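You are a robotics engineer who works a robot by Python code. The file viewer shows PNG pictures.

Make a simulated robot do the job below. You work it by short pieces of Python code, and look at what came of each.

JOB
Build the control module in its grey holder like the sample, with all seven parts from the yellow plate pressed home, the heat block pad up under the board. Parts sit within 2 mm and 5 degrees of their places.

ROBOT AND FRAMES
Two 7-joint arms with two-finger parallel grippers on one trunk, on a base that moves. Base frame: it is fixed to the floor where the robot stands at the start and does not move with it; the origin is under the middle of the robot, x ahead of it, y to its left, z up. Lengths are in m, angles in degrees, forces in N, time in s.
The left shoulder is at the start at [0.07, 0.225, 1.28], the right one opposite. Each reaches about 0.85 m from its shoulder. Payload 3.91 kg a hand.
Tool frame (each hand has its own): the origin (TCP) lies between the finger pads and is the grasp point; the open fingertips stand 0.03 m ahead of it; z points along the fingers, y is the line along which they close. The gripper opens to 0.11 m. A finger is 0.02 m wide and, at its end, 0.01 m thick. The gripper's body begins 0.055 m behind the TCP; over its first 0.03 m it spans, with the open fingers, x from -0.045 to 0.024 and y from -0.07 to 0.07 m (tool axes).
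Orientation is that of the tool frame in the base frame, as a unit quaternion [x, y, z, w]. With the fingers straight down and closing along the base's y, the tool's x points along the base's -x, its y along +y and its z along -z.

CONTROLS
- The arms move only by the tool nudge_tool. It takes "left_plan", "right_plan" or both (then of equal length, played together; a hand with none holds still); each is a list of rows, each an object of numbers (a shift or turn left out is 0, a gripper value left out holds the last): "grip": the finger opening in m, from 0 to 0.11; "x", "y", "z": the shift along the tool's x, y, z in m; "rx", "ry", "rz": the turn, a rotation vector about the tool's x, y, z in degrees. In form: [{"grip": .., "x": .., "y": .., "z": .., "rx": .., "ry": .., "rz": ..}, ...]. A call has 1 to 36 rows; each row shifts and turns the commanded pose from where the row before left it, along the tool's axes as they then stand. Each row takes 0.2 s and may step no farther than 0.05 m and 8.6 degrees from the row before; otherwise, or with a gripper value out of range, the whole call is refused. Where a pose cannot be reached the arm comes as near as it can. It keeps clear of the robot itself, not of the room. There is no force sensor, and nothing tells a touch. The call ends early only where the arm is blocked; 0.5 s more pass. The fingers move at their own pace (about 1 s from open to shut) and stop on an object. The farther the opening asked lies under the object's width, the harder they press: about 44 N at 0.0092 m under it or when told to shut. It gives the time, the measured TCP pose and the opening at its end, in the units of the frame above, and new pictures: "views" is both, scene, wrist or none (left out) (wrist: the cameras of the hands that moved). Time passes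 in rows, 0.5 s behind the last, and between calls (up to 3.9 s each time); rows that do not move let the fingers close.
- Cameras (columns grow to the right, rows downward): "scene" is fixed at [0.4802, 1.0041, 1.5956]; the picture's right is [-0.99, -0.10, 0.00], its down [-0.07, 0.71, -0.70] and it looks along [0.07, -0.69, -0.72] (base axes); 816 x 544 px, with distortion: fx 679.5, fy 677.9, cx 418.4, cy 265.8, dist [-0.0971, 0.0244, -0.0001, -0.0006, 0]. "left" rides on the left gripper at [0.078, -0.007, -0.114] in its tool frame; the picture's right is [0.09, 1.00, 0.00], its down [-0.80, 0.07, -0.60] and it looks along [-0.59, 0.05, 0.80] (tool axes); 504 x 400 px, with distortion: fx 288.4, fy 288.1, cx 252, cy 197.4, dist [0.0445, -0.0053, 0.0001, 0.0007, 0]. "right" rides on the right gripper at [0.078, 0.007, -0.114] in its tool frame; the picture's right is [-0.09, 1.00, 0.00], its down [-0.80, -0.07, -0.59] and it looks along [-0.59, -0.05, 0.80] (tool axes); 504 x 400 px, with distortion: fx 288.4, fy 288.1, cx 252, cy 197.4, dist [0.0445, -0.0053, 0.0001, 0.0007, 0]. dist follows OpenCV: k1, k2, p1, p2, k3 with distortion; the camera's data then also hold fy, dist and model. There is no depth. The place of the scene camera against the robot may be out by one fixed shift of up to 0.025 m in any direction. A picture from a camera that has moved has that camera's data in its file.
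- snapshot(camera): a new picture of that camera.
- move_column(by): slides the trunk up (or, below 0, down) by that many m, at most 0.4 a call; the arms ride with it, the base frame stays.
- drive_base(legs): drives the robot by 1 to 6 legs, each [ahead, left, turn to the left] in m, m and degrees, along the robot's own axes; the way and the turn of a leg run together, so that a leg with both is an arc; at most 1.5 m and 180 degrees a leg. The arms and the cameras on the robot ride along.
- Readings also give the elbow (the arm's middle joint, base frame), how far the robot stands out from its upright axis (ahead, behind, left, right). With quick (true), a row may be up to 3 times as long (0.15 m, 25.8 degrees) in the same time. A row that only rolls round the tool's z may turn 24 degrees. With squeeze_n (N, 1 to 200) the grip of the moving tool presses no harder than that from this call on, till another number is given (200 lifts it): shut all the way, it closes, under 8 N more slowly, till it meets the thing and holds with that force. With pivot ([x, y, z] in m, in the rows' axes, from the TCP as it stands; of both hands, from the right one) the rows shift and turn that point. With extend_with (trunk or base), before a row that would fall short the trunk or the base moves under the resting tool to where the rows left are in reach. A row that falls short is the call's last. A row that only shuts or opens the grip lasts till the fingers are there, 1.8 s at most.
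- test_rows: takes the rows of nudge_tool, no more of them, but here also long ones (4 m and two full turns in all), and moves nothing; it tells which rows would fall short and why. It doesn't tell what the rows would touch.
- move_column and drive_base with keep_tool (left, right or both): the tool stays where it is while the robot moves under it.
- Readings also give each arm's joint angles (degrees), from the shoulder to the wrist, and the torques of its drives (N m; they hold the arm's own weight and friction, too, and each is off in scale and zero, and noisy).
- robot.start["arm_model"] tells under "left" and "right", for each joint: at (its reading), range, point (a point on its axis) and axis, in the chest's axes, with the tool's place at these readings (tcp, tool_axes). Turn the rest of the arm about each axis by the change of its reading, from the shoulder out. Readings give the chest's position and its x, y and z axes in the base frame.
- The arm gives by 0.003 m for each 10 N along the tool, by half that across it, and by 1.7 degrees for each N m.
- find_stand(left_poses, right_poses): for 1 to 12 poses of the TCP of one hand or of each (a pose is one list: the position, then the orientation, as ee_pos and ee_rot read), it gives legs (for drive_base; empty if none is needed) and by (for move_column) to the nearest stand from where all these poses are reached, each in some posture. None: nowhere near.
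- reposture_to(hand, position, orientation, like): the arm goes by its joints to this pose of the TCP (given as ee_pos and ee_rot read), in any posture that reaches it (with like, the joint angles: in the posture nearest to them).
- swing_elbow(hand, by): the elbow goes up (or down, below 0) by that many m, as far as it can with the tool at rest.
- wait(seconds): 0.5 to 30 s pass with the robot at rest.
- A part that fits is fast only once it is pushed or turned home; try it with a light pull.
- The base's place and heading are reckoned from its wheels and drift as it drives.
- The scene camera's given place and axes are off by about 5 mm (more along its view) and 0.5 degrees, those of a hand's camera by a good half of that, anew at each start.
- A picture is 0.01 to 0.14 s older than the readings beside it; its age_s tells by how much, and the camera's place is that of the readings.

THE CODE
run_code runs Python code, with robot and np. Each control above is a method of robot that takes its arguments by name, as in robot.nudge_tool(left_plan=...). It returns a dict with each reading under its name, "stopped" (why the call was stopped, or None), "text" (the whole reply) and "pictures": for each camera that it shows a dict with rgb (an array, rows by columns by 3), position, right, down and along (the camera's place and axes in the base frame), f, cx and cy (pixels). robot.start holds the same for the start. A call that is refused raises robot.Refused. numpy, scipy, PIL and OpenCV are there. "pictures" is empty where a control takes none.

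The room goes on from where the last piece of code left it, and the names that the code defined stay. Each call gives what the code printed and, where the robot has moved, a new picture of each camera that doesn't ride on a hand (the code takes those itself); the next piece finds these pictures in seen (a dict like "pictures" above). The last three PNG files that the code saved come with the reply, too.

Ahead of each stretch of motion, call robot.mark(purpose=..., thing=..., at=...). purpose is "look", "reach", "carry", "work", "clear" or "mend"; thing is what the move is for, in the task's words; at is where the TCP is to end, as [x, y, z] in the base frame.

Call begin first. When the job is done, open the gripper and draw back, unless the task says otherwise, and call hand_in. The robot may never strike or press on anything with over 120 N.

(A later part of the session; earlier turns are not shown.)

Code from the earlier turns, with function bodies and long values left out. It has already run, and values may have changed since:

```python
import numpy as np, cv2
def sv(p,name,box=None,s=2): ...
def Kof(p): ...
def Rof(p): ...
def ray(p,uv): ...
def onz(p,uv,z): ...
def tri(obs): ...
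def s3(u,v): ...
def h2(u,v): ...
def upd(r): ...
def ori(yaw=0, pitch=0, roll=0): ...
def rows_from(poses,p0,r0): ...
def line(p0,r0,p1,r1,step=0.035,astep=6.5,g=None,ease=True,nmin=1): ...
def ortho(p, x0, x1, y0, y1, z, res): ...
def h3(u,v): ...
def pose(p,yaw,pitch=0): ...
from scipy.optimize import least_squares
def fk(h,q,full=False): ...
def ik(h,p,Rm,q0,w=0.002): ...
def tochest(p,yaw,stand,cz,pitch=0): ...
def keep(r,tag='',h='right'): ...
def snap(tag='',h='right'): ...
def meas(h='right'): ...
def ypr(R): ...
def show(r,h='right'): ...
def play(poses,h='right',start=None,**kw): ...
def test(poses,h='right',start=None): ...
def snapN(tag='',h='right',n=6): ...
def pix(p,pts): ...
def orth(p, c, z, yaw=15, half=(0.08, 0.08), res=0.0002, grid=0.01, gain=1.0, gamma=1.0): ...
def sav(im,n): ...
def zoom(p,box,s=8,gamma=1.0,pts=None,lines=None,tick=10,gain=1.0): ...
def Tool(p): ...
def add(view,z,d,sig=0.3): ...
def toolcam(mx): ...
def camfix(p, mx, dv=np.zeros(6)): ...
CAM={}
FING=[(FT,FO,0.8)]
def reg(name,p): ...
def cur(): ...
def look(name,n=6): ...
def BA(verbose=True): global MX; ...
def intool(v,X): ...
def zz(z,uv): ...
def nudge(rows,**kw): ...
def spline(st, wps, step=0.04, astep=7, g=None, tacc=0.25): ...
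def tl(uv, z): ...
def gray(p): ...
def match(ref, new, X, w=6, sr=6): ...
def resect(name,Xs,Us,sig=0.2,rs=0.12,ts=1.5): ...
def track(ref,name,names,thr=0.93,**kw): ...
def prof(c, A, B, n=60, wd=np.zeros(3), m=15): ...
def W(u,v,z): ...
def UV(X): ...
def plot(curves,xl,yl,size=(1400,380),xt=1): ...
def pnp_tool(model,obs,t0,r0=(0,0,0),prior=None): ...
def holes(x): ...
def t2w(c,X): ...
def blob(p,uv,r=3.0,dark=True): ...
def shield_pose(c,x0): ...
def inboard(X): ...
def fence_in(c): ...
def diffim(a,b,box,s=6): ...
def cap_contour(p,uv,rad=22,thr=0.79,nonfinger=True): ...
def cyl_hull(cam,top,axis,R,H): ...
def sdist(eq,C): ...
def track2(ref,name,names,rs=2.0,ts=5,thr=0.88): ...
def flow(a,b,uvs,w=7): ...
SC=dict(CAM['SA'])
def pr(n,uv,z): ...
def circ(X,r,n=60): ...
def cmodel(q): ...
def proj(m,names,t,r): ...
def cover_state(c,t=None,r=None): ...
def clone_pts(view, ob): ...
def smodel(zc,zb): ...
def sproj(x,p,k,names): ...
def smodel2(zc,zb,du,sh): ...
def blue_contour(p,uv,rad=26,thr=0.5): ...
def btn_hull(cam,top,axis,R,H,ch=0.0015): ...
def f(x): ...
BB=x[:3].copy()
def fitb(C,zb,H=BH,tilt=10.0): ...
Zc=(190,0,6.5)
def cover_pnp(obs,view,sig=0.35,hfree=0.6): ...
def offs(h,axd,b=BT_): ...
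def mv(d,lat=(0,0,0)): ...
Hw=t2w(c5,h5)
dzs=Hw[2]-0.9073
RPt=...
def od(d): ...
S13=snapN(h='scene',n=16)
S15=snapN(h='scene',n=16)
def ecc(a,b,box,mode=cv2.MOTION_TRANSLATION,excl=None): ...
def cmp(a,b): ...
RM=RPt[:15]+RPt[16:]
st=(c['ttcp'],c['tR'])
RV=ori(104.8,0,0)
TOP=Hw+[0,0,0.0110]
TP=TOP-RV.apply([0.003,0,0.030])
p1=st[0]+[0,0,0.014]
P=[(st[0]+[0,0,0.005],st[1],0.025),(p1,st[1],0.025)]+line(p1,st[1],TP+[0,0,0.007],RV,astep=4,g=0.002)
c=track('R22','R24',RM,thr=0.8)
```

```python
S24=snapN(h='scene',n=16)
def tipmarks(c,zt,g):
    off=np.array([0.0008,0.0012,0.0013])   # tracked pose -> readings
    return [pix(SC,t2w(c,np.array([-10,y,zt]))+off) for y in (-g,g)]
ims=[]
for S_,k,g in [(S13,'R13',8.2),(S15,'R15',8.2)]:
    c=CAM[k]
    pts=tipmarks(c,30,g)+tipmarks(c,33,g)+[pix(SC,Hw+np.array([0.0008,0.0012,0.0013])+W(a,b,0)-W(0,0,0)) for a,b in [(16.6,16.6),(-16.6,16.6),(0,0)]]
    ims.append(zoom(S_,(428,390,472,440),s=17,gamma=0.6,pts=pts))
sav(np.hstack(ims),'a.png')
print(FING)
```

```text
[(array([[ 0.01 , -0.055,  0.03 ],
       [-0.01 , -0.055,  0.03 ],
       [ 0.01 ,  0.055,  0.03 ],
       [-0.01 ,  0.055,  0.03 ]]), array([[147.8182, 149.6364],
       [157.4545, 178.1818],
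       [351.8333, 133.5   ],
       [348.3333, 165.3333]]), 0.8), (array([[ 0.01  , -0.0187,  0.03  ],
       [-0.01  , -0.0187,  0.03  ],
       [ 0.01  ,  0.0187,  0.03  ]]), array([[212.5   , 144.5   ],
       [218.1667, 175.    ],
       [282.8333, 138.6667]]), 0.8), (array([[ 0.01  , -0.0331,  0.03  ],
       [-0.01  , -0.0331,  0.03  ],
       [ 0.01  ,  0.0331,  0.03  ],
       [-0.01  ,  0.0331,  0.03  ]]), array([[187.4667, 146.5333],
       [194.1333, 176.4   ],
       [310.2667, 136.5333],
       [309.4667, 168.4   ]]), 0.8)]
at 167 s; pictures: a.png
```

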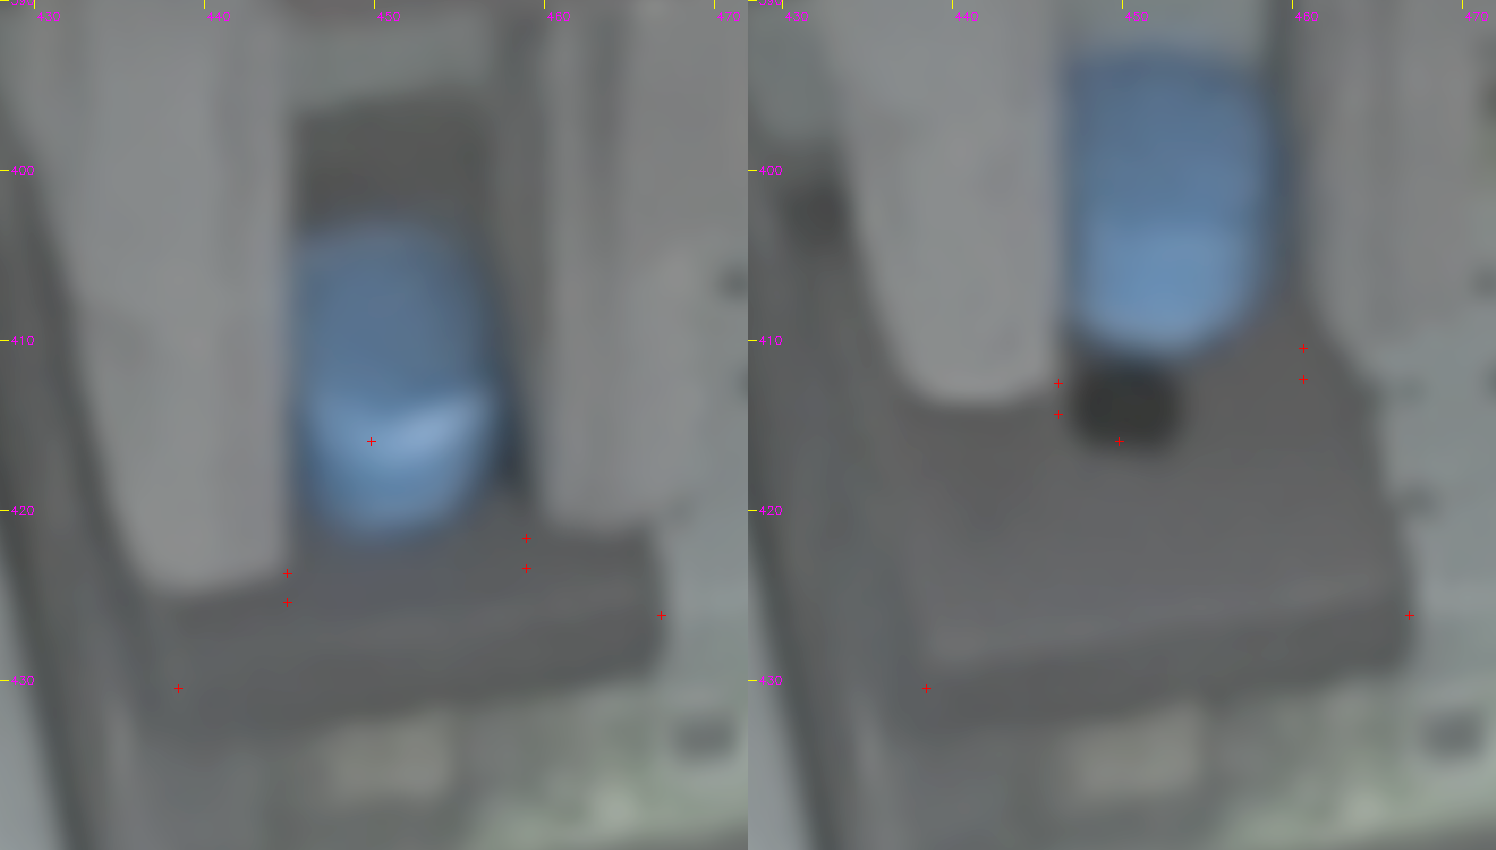

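```python
def prof(k,col,r0,r1,w=2):
    I=CAM[k]['rgb'].astype('f4')[r0:r1,col-w:col+w+1].mean(1)
    print(k,'rows',r0);print(' L',np.round(I.mean(1)).astype(int).tolist());print(' B-R',np.round(I[:,2]-I[:,0]).astype(int).tolist())
prof('R21',247,118,180);prof('R22',250,104,145);prof('R23',248,108,146);prof('R2',250,115,172);prof('R1',250,95,148)
sav(np.hstack([zoom(CAM[k],(228,105,272,180),s=10,gamma=0.6,tick=5) for k in ['R21','R22','R2','R1']]),'a.png')
```

```text
R21 rows 118
 L [38, 38, 38, 38, 39, 44, 46, 44, 43, 43, 43, 43, 42, 42, 42, 41, 40, 39, 44, 61, 69, 72, 74, 75, 77, 78, 79, 79, 80, 88, 98, 101, 103, 107, 114, 116, 116, 116, 116, 117, 117, 116, 116, 117, 118, 119, 120, 122, 124, 126, 128, 131, 135, 137, 129, 90, 76, 110, 127, 158, 175, 176]
 B-R [0, 0, 1, 0, 0, 0, 0, 1, 1, 2, 2, 2, 3, 3, 3, 4, 5, 11, 25, 42, 55, 63, 67, 69, 70, 72, 72, 73, 73, 72, 73, 73, 74, 74, 76, 76, 75, 74, 73, 72, 72, 70, 71, 71, 71, 72, 73, 73, 74, 75, 76, 77, 77, 74, 59, 36, 15, 4, 1, 1, 2, 3]
R22 rows 104
 L [39, 39, 40, 40, 41, 46, 54, 54, 54, 52, 50, 49, 49, 47, 47, 46, 45, 44, 44, 54, 69, 74, 76, 78, 78, 82, 97, 108, 107, 101, 84, 74, 73, 72, 70, 66, 61, 59, 66, 68, 67]
 B-R [-1, -1, 0, 0, 0, -1, -2, -2, -2, -1, -1, -1, 0, 1, 2, 2, 3, 6, 14, 29, 47, 59, 65, 68, 71, 74, 77, 78, 77, 74, 69, 65, 62, 60, 57, 51, 41, 27, 14, 5, 2]
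R23 rows 108
 L [43, 37, 37, 38, 39, 38, 40, 46, 50, 50, 50, 49, 48, 47, 47, 46, 45, 44, 43, 42, 42, 53, 68, 75, 78, 80, 82, 87, 94, 98, 100, 97, 73, 56, 65, 71, 71, 72]
 B-R [-3, -2, -1, -1, -1, -1, -1, -1, -1, -1, -1, 0, 1, 1, 1, 2, 2, 3, 3, 6, 15, 31, 49, 61, 68, 72, 73, 74, 75, 73, 70, 63, 49, 31, 15, 6, 2, 2]
R2 rows 115
 L [154, 154, 153, 154, 157, 162, 164, 158, 154, 153, 153, 152, 152, 151, 148, 142, 120, 108, 108, 109, 109, 110, 111, 112, 112, 114, 118, 122, 124, 123, 116, 99, 93, 93, 92, 91, 91, 89, 88, 86, 83, 80, 77, 75, 74, 74, 74, 74, 74, 74, 72, 86, 123, 138, 137, 137, 138]
 B-R [-47, -46, -46, -45, -43, -38, -30, -22, -18, -16, -15, -14, -13, -10, -2, 17, 43, 64, 73, 74, 73, 73, 73, 74, 75, 77, 81, 84, 86, 85, 83, 79, 76, 74, 73, 72, 71, 70, 67, 63, 59, 55, 52, 51, 49, 49, 48, 48, 48, 46, 33, 1, -46, -85, -105, -112, -113]
R1 rows 95
 L [155, 156, 158, 159, 160, 168, 183, 178, 174, 174, 173, 171, 169, 167, 165, 154, 126, 117, 118, 119, 119, 119, 121, 125, 130, 133, 131, 123, 112, 110, 110, 110, 110, 110, 109, 109, 108, 108, 107, 107, 107, 106, 105, 104, 103, 102, 97, 101, 127, 148, 148, 146, 146]
 B-R [-52, -51, -51, -51, -47, -38, -27, -18, -13, -12, -11, -10, -8, -4, 5, 23, 46, 64, 72, 75, 76, 76, 77, 79, 82, 86, 88, 89, 90, 89, 88, 89, 89, 88, 87, 87, 86, 85, 85, 85, 84, 83, 82, 81, 79, 76, 60, 23, -31, -81, -108, -117, -118]
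at 167 s; pictures: a.png
```

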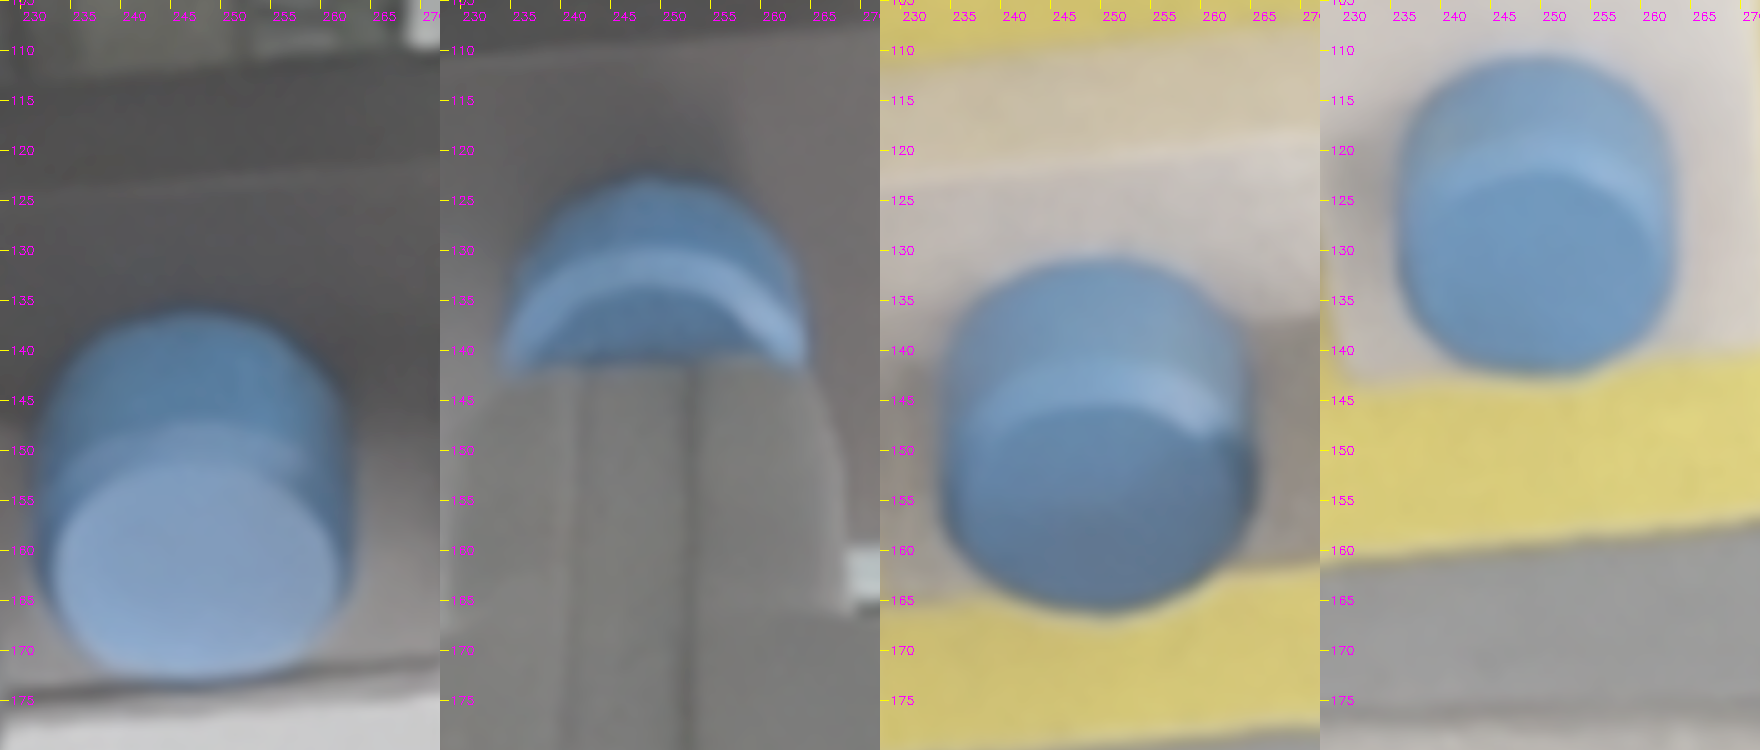

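```python
MEAS={'R21':(247,123.5,136.4,147.2,151.3,172.6),'R22':(250,109.4,123.2,129.7,133.6,None),'R23':(248,114.6,129.2,135.5,139.8,None),
      'R2':(250,120.6,130.6,141.0,145.5,166.2),'R1':(250,100.6,110.4,118.6,122.3,142.6)}
def run(dz):
    def f(x):
        R,H,ch,gs,ls,gt,lt=x;res=[]
        for k,m in MEAS.items():
            c=CAM[k];sock=k in('R21','R22','R23')
            z0=(Hw[2]+dz*1e-3) if sock else BB[2]*1e-3
            E=onz(c,(m[0],m[1]),z0);yaw=np.radians(105.1 if sock else 20.2);fw=np.array([np.cos(yaw),np.sin(yaw),0]);up=np.array([0,0,1.])
            ctr=E+(fw*((16.6+ls) if sock else (14.9+lt))+up*(gs if sock else gt))*1e-3
            for a,b,o in [(-R,0,m[2]),(-R,H-ch,m[3]),(-R+ch,H,m[4]),(R-ch,H,m[5])]:
                if o: 
                    r=pix(c,ctr+(fw*a+up*b)*1e-3)[1]
                    if a>0: r=max(r,pix(c,ctr+(fw*R+up*(H-ch))*1e-3)[1])
                    res.append((r-o)/0.25)
        return np.r_[res,(R-8.55)/0.15,ls/0.35,lt/0.35,gs/5,gt/5]
    s=least_squares(f,[8.55,11,1.5,0,0,0,0]);print(dz,'R,H,ch,gap_sock,lat,gap_stand,lat',np.round(s.x,2),np.round(np.sqrt(np.diag(np.linalg.inv(s.jac.T@s.jac))),2),'rms',np.round(s.fun.std(),2))
run(0);run(1.6)
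```

```text
0 R,H,ch,gap_sock,lat,gap_stand,lat [ 8.72 11.11  1.6  -0.2   0.49 -0.11  0.26] [0.06 0.15 0.06 0.32 0.18 0.47 0.3 ] rms 0.93
1.6 R,H,ch,gap_sock,lat,gap_stand,lat [ 8.7  11.05  1.59 -0.48  0.49  0.01  0.2 ] [0.06 0.15 0.06 0.32 0.18 0.47 0.3 ] rms 0.88
at 167 s; pictures: none, as the robot has not moved
```

```python
robot.mark(purpose='work',thing='button (light pull)',at=(TP+[0,0,-0.002]).tolist())
nudge([dict(z=-5),dict(z=-6),dict(z=-4),dict(z=-3),dict(grip=25),dict(z=4),dict(z=4),dict(z=2.2)])
look('R25')
c=track('R22','R25',RM,thr=0.85);print('top in tool',intool(c,TOP)*1e3)
sav(zoom(c,(200,100,300,190),s=10,gamma=0.55),'a.png')
```

```text
t 169.8 stopped None pos [0.4727, 0.5839, 0.9448] ypr [104.95   0.05  -0.25] grip 0.025
 joints [82.5, 29.1, -114.7, 124.1, -69.5, -21.5, 99.0] tq [16.02, 0.15, 6.41, 3.08, 0.09, -0.04, 0.03] chest [0.1786, 0.5651, 1.3497]
pic 94 right R25 noise 2.9127057
 cam tcp [472.5 583.3 943. ] [104.98   0.02  -0.21]
 unmatched [(array([0.4253, 0.5396, 0.8864]), 0.7), (array([0.4303, 0.5362, 0.8754]), 0.84)]
 R25 tcp [471.8  582.58 943.07] [105.    -0.06  -0.19] n 17 rms 0.20
top in tool [ 3.1581  0.4119 26.4094]
at 170 s; pictures: scene, a.png
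```

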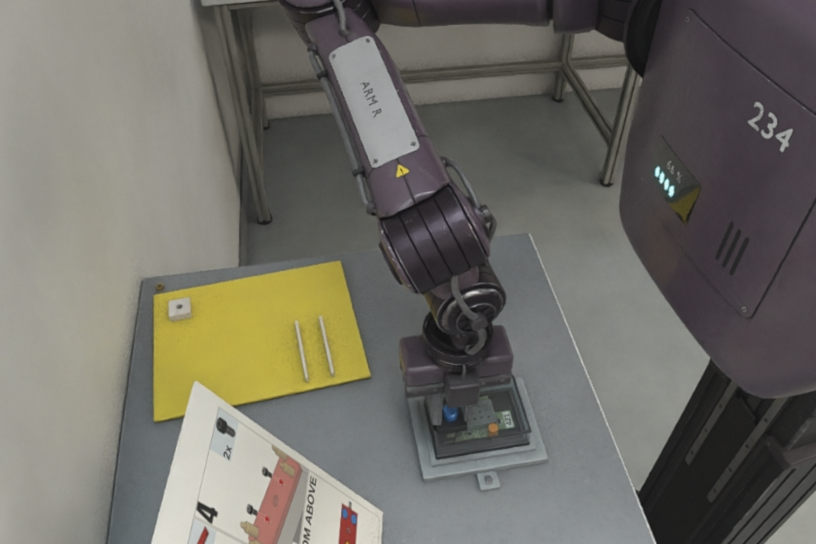

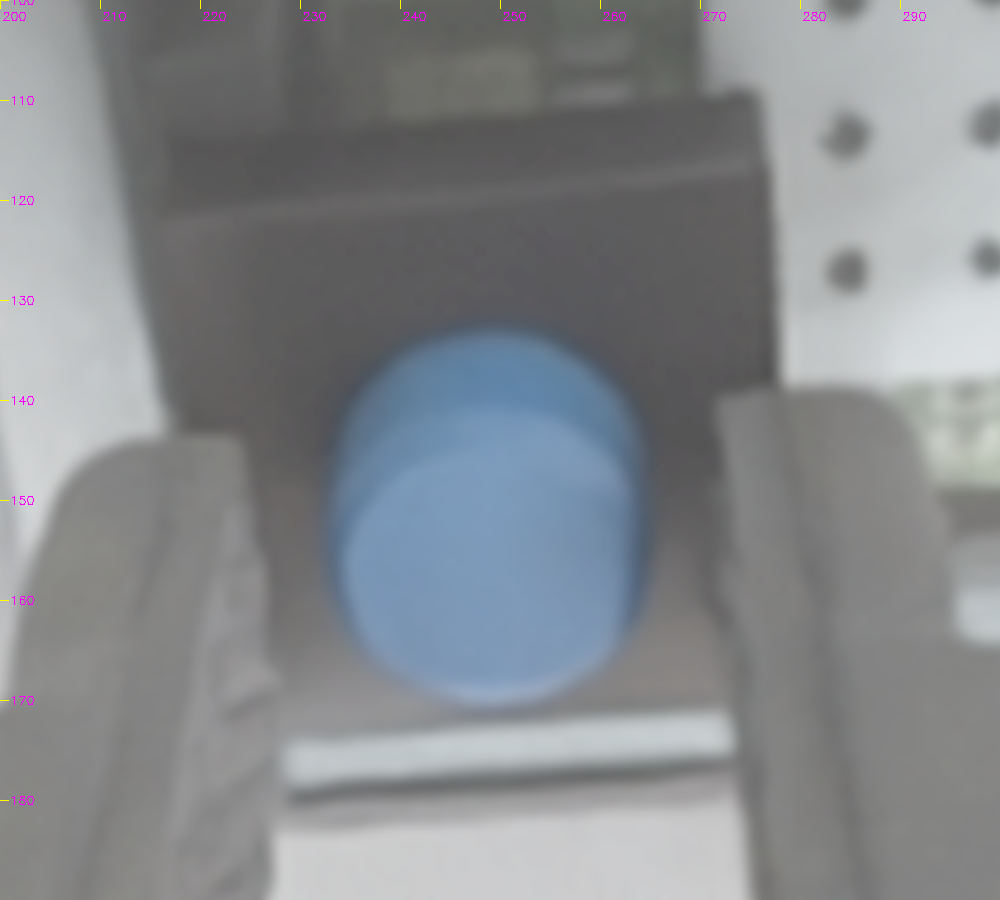

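```python
nudge([dict(grip=6)],squeeze_n=32)
look('R26')
nudge([dict(z=-0.8),dict(z=-0.9),dict(z=-0.8),dict(z=0)])
look('R27')
REG={'shield':(282,100,345,135),'label':(352,95,388,138),'sock':(262,104,284,124),'btn':(238,128,262,168),'bolt':(292,178,318,196),'holderOpm':(182,20,215,42)}
cmp('R26','R27')
sav(np.vstack([zoom(CAM[k],(150,10,470,200),s=4,gamma=0.55) for k in ['R26','R27']]),'a.png')
```

```text
t 171.3 stopped None pos [0.4731, 0.5832, 0.9432] ypr [104.95   0.07  -0.09] grip 0.0167
 joints [82.4, 29.3, -114.7, 124.1, -69.3, -21.5, 98.6] tq [15.92, 0.29, 6.27, 4.09, 0.13, -0.11, 0.04] chest [0.1787, 0.5651, 1.3497]
pic 95 right R26 noise 2.2202241
 cam tcp [472.8 582.4 943.7] [104.98   0.11  -0.16]
t 172.2 stopped None pos [0.4726, 0.5835, 0.9461] ypr [104.95   0.07  -0.09] grip 0.0167
 joints [82.6, 29.4, -114.5, 124.3, -69.6, -21.2, 98.9] tq [16.42, -0.36, 6.72, 3.73, 0.11, -0.1, 0.06] chest [0.1787, 0.565, 1.3497]
pic 96 right R27 noise 3.3831007
 cam tcp [472.5 583.2 944.4] [105.     0.05  -0.04]
      shield (array([-0.96, -1.15], dtype=float32), 0.987)
       label (array([-1.31, -0.96], dtype=float32), 0.99)
        sock (array([-0.24, -0.08], dtype=float32), 0.995)
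         btn (array([-0.08, -0.  ], dtype=float32), 0.997)
        bolt (array([-0.05, -0.21], dtype=float32), 0.994)
   holderOpm (array([ 0.21, -0.28], dtype=float32), 0.997)
at 172 s; pictures: scene, a.png
```

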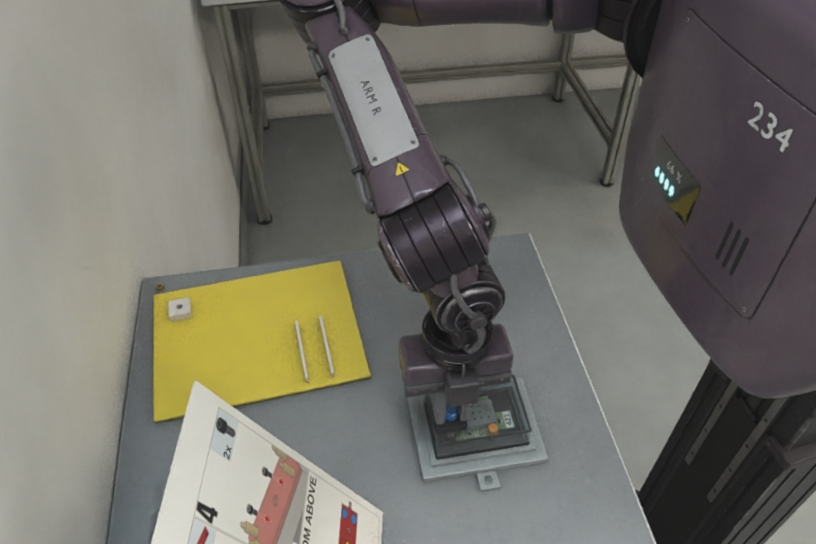

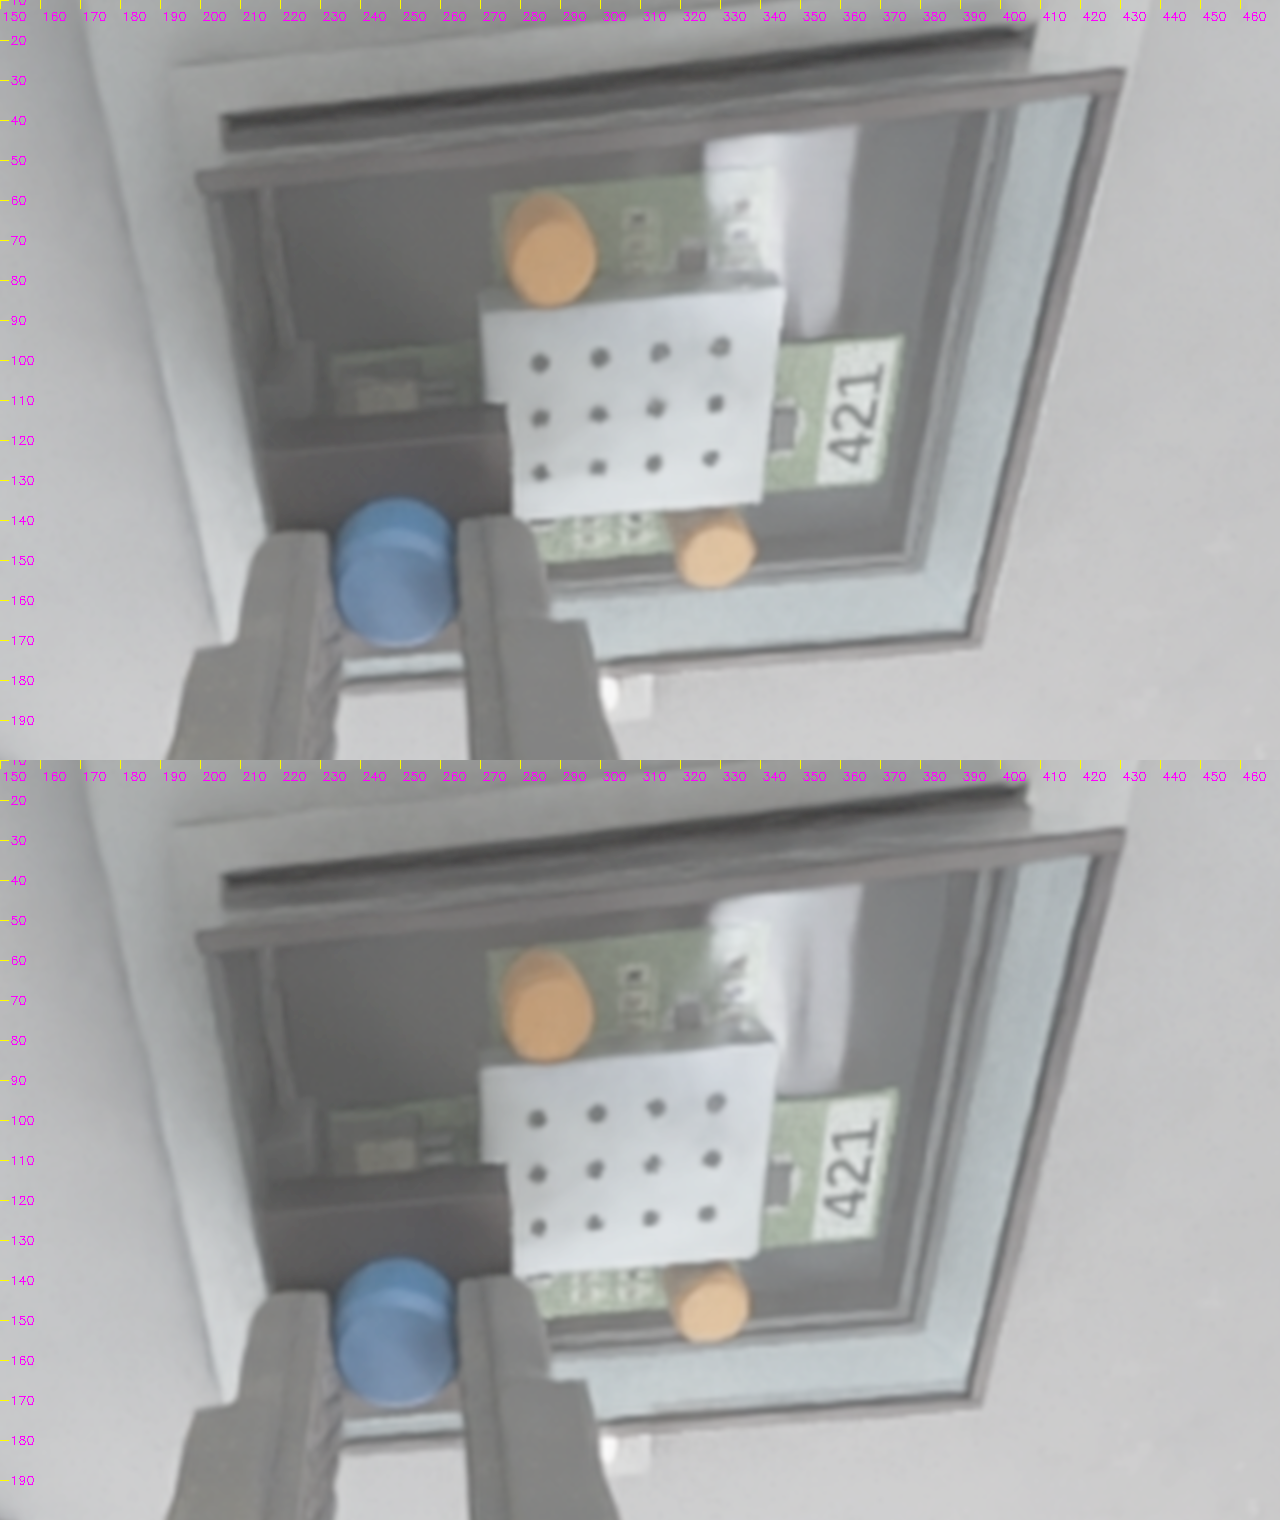

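```python
REG={'shield':(282,100,345,135),'label':(352,95,388,138),'capB':(272,56,304,90),'cov_tfL':(380,160,404,182),'cov_tfR':(418,20,440,42),'cov_tnR':(192,48,212,64),'sock':(262,106,280,124),'btn':(238,128,262,168),
'h_frame':(185,15,215,34),'h_Omm':(398,6,422,22),'h_Opm':(198,32,216,43),'h_plate':(165,20,190,70),'sheet':(100,185,175,235),'tedge':(440,170,500,225)}
for a,b in [('R26','R27'),('R25','R26')]:
    print(a,b);cmp(a,b)
sav(np.vstack([zoom(CAM[k],(190,10,440,65),s=6,gamma=0.5) for k in ['R25','R26','R27']]),'a.png')
S27=snapN(h='scene',n=16)
sav(np.vstack([zoom(S_,(415,415,545,470),s=10,gamma=0.55) for S_ in [S24,S27]]),'b.png')
```

```text
R26 R27
      shield (array([-0.96, -1.15], dtype=float32), 0.987)
       label (array([-1.31, -0.96], dtype=float32), 0.99)
        capB (array([-0.94, -1.21], dtype=float32), 0.987)
     cov_tfL (array([ 0.2 , -0.03], dtype=float32), 0.996)
     cov_tfR (array([0.27, 0.01], dtype=float32), 0.995)
     cov_tnR (array([ 0.17, -0.1 ], dtype=float32), 0.999)
        sock (array([-0.08,  0.11], dtype=float32), 0.994)
         btn (array([-0.08, -0.  ], dtype=float32), 0.997)
     h_frame (array([0.18, 0.17], dtype=float32), 0.995)
       h_Omm (array([-2.05, -0.5 ], dtype=float32), 0.995)
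       h_Opm (array([ 0.12, -0.4 ], dtype=float32), 0.999)
     h_plate (array([ 0.21, -0.63], dtype=float32), 0.994)
       sheet (array([ 0.21, -1.2 ], dtype=float32), 0.998)
       tedge (array([-1.43, -0.74], dtype=float32), 0.987)
R25 R26
      shield (array([0.31, 0.86], dtype=float32), 0.982)
       label (array([0.34, 0.96], dtype=float32), 0.997)
        capB (array([0.5 , 1.09], dtype=float32), 0.993)
     cov_tfL (array([0.14, 1.27], dtype=float32), 0.995)
     cov_tfR (array([0.4 , 1.85], dtype=float32), 0.995)
     cov_tnR (array([-0.7 ,  1.67], dtype=float32), 0.96)
        sock (array([0.23, 1.74], dtype=float32), 0.989)
         btn (array([-0.95, -0.04], dtype=float32), 0.949)
     h_frame (array([-0.13,  0.49], dtype=float32), 0.994)
       h_Omm (array([0.38, 1.06], dtype=float32), 0.998)
       h_Opm (array([0.2 , 0.53], dtype=float32), 0.999)
     h_plate (array([-0.06,  0.35], dtype=float32), 0.996)
       sheet (array([-0.16,  1.  ], dtype=float32), 0.964)
       tedge (array([0.11, 0.01], dtype=float32), 0.999)
at 172 s; pictures: a.png, b.png
```

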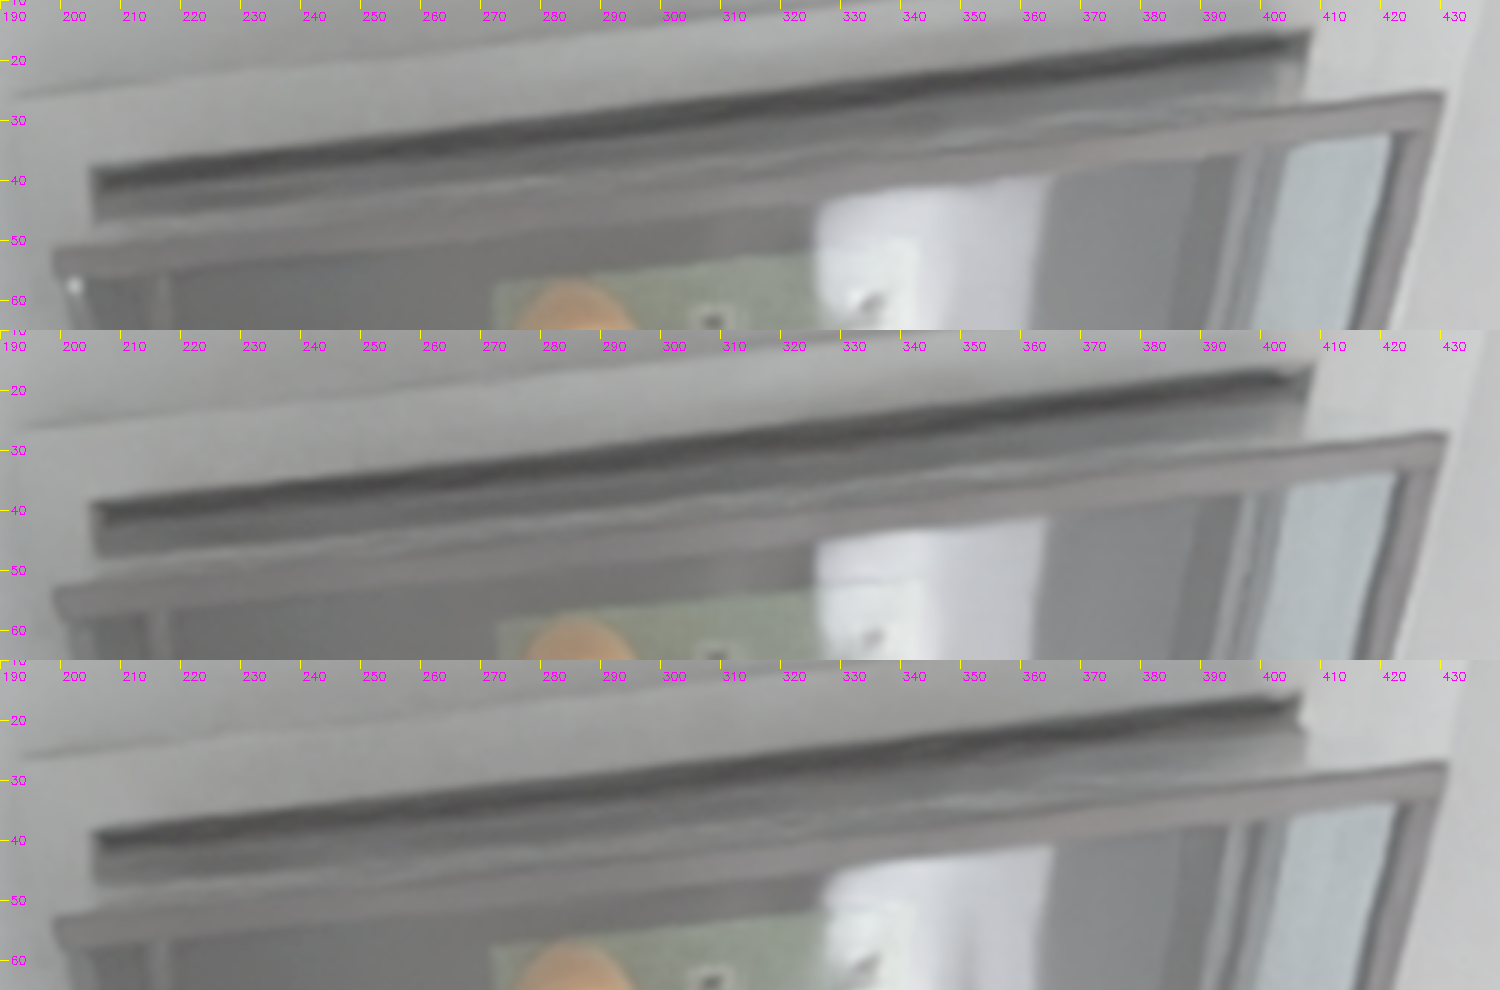

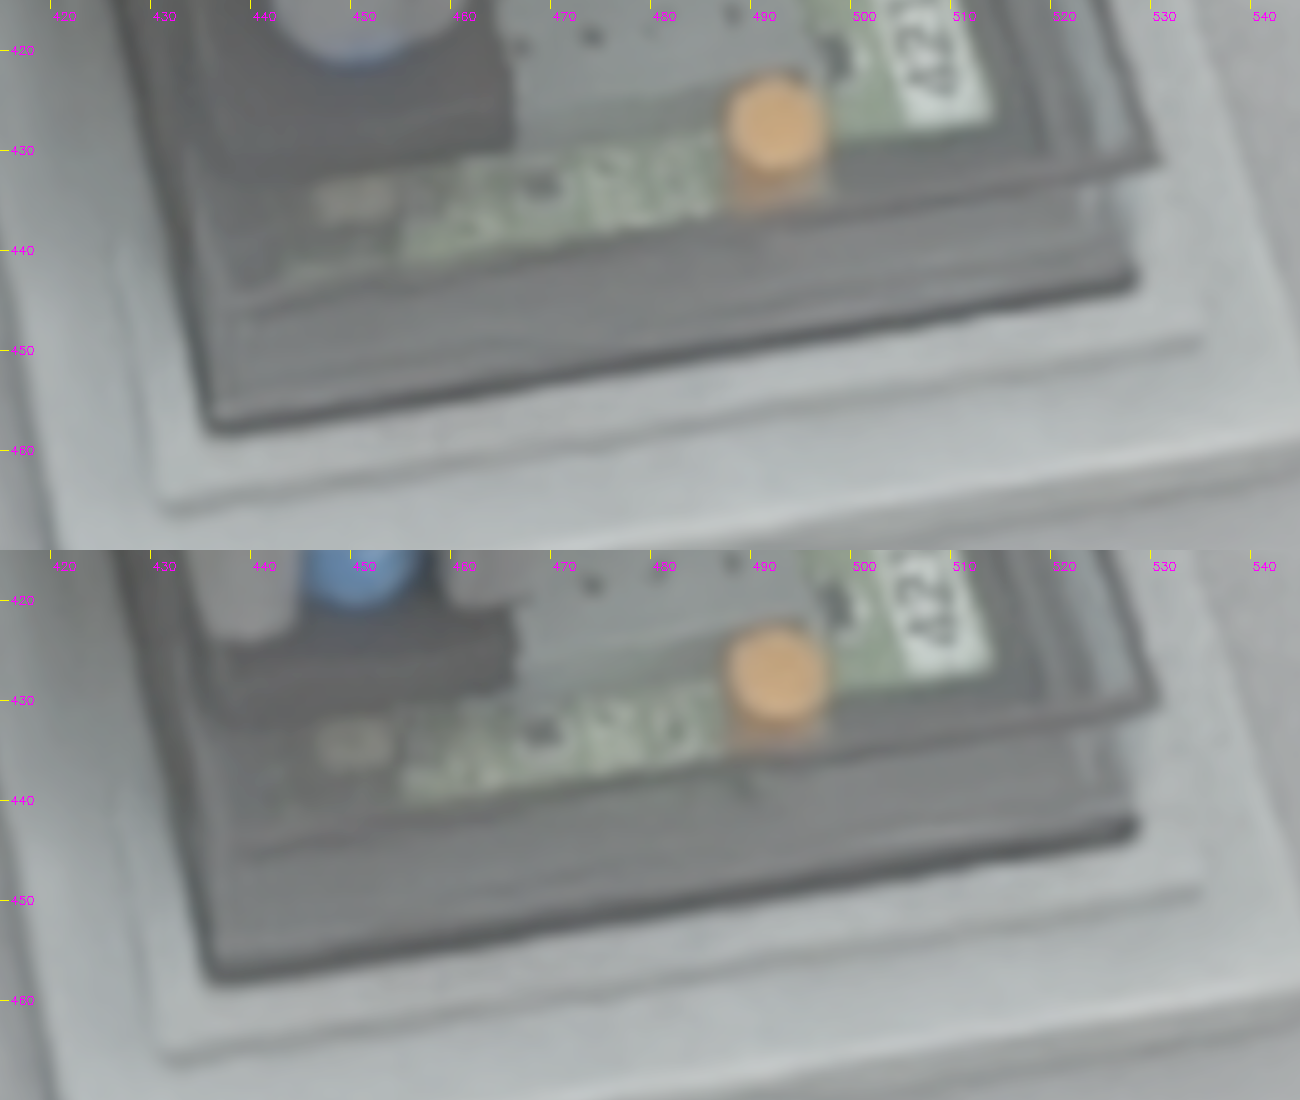

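```python
c5=CAM['R5']
zc=0.8947+dzs; zs=Hw[2]
CP=[onz(c5,zz(Zc,uv),z) for uv,z in [((50,195),zc),((1254,912),zc),((540,560),zc),((545,617),zs)]]
c22=CAM['R22']
BP=RPt[:12]+[RPt[12],RPt[17],RPt[18]]
def relpose(ref,k,CP):
    import io,contextlib
    with contextlib.redirect_stdout(io.StringIO()): c=track(ref,k,BP,thr=0.85)
    out=[]
    for X in CP:
        uv,qv=match(CAM[ref],CAM[k],X,w=5,sr=5)
        out.append(None if uv is None or qv<0.8 else np.round(uv-np.array(pix(c,X)),2).tolist())
    print(k,np.round(c['ttcp']*1e3,2),np.round(ypr(c['tR']),2),out)
for k in ['R6','R7','R8','R9','R10','R11','R12','R13','R14','R15','R16','R17','R18','R19','R20','R21','R22']: relpose('R5',k,CP)
sav(zoom(c22,(185,10,445,190),s=6,gamma=0.55,pts=[pix(c22,X) for X in CP]),'a.png')
```

```text
R6 [473.4  575.95 949.25] [104.62  10.08   0.12] [[-0.36, -0.42], [-0.06, 0.38], [-0.03, 0.25], [-0.23, -0.09]]
R7 [472.51 577.32 948.54] [104.69   9.99  -0.03] [[-0.48, 0.04], [0.07, 0.24], [-0.02, 0.19], [-0.18, 0.26]]
R8 [473.27 577.48 942.64] [104.62   9.98   0.07] [[-0.05, -0.38], [0.27, 0.14], [-0.04, 0.55], [-0.01, 0.45]]
R9 [473.12 576.91 940.18] [104.84   9.96  -0.24] [[-0.23, 0.05], [0.14, 0.32], [-0.09, 0.58], [-0.18, 0.44]]
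R10 [472.98 577.57 942.45] [104.68   9.9    0.09] [[-0.2, -0.13], [0.08, 0.01], [0.08, 0.33], [-0.23, -0.33]]
R11 [472.29 577.06 953.63] [104.73  10.1    0.12] [[-0.29, -0.04], [-0.04, 0.14], [-0.03, 0.31], [-0.05, 0.26]]
R12 [472.82 577.17 942.38] [104.66  10.11   0.01] [[-0.15, -0.22], [0.1, 0.1], [0.15, 0.29], [-0.09, -0.43]]
R13 [473.18 576.89 940.16] [104.8    9.95  -0.06] [[-0.42, -0.16], [0.18, 0.18], [-0.24, 0.17], [-0.19, 0.63]]
R14 [472.96 577.3  943.74] [104.71  10.02  -0.02] [[-0.08, -0.4], [-0.22, 0.1], [-0.01, 0.23], [-0.28, -1.93]]
R15 [472.37 577.61 964.73] [104.7   10.1   -0.03] [[-0.05, -0.27], [0.05, -0.15], [-0.01, -0.02], [0.04, 0.24]]
R16 [473.02 577.01 941.83] [104.7    9.98  -0.05] [[-0.64, -0.43], [0.02, 0.19], [-0.04, 0.09], [-0.25, 0.14]]
R17 [473.2  576.84 940.09] [104.65   9.96  -0.15] [[-0.42, -0.5], [0.16, 0.18], [-0.33, 0.07], [-0.21, 0.66]]
R18 [472.68 577.47 941.21] [104.69   9.96   0.01] [[0.05, -0.43], [-0.09, 0.07], [0.16, 0.18], [-0.03, -0.23]]
R19 [472.39 577.68 961.47] [104.7   10.06  -0.01] [[-0.19, -0.62], [0.11, 0.1], [-0.11, -0.44], [-0.05, 0.17]]
R20 [472.99 577.24 941.4 ] [104.73  10.03  -0.  ] [[-0.25, -0.34], [0.05, 0.18], [-0.06, 0.0], None]
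R21 [472.23 576.74 940.17] [104.69   9.97   0.12] [[-0.24, -0.27], [-0.06, 0.17], [0.13, 0.41], [-0.04, 0.28]]
R22 [471.54 583.25 955.5 ] [105.16  -0.11  -0.33] [[-0.61, 0.79], [-0.08, -0.12], [0.02, -0.32], [-0.26, 0.07]]
at 172 s; pictures: a.png
```

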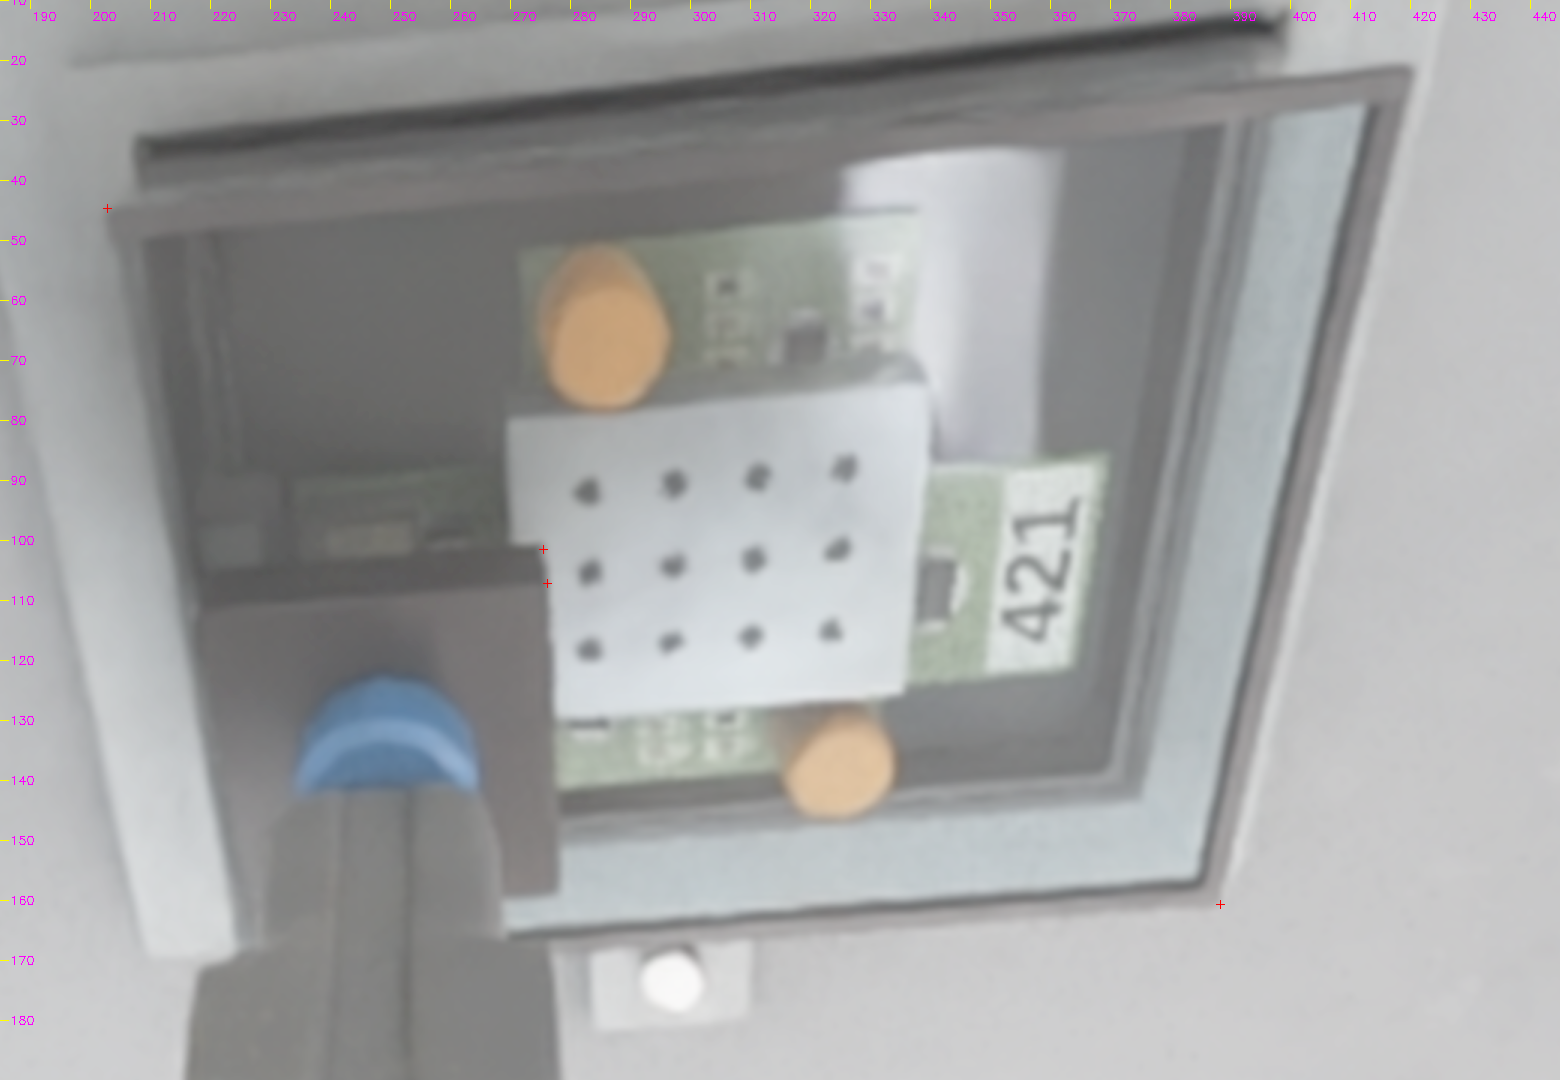

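```python
Z22=(185,10,6)
CP2=[onz(c22,zz(Z22,uv),z) for uv,z in [((107,211),zc),((1413,66),zc),((1220,903),zc),((545,548),zc)]]
for k in ['R23','R24','R25','R26','R27']: relpose('R22',k,CP2)
```

```text
R23 [471.61 581.77 950.32] [105.4   -0.09  -0.42] [[0.16, 0.13], [-0.72, -0.03], [0.33, -0.26], [-0.2, -0.3]]
R24 [471.25 582.07 949.98] [105.43  -0.3   -0.7 ] [[0.2, 0.43], [-0.89, 0.25], [0.14, -0.34], [-0.33, -0.26]]
R25 [471.77 582.43 942.88] [104.93  -0.02  -0.18] [[-0.42, -0.41], [-1.01, 0.25], [-0.15, 0.05], [-0.43, -0.65]]
R26 [472.12 582.02 942.37] [105.02   0.08  -0.17] [[-0.65, 0.66], [-1.35, 0.65], [-0.16, 0.27], [-0.49, 0.32]]
R27 [472.01 582.07 944.27] [105.    -0.    -0.04] [[-0.73, 1.23], [1.75, 1.2], [1.44, 1.97], [0.01, 1.52]]
at 172 s; pictures: none, as the robot has not moved
```

```python
robot.mark(purpose='clear',thing='button',at=(TP+[0,0,0.012]).tolist())
nudge([dict(z=1.2),dict(z=1.0),dict(grip=30),dict(z=-6),dict(z=-12)])
look('R28')
relpose('R22','R28',CP2)
st=cur()
GC=W(2.3,0,905.5)
HC2=GC+[0,0,0.030]
P=spline(st,[(st[0]+[-0.005,-0.004,0.012],ori(115),115),(GC+[0,0,0.07],ori(193),193),(HC2,ori(195.2),195.2)],g=0.100,astep=7.5)
print(len(P),test(P,start=st));print(np.round([np.r_[p[0]*1e3,ypr(p[1])[0]] for p in P]))
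sav(zoom(CAM['R28'],(185,10,445,190),s=6,gamma=0.55),'a.png')
```

```text
t 174.0 stopped None pos [0.4733, 0.5827, 0.9614] ypr [105.11  -0.     0.  ] grip 0.0307
 joints [84.2, 29.8, -112.8, 126.4, -71.7, -19.3, 100.8] tq [16.09, -0.36, 6.55, 2.73, -0.12, -0.04, 0.05] chest [0.1784, 0.565, 1.3497]
pic 97 right R28 noise 4.705492
 cam tcp [472.3 583.3 961.2] [105.     0.03  -0.13]
R28 [471.48 581.71 960.6 ] [104.97  -0.03  -0.12] [[-0.48, 0.25], [0.52, 0.93], [0.88, 0.98], [-0.29, 0.46]]
every row is in reach
17 True
[[471. 582. 964. 108.]
 [470. 581. 966. 111.]
 [468. 580. 968. 116.]
 [466. 578. 970. 121.]
 [464. 577. 972. 127.]
 [462. 575. 973. 133.]
 [459. 573. 974. 140.]
 [457. 572. 974. 147.]
 [455. 570. 974. 154.]
 [452. 569. 974. 161.]
 [450. 567. 973. 167.]
 [448. 566. 971. 174.]
 [446. 564. 968. 180.]
 [445. 563. 964. 185.]
 [443. 562. 958. 189.]
 [442. 561. 949. 193.]
 [442. 561. 936. 195.]]
at 174 s; pictures: scene, a.png
```

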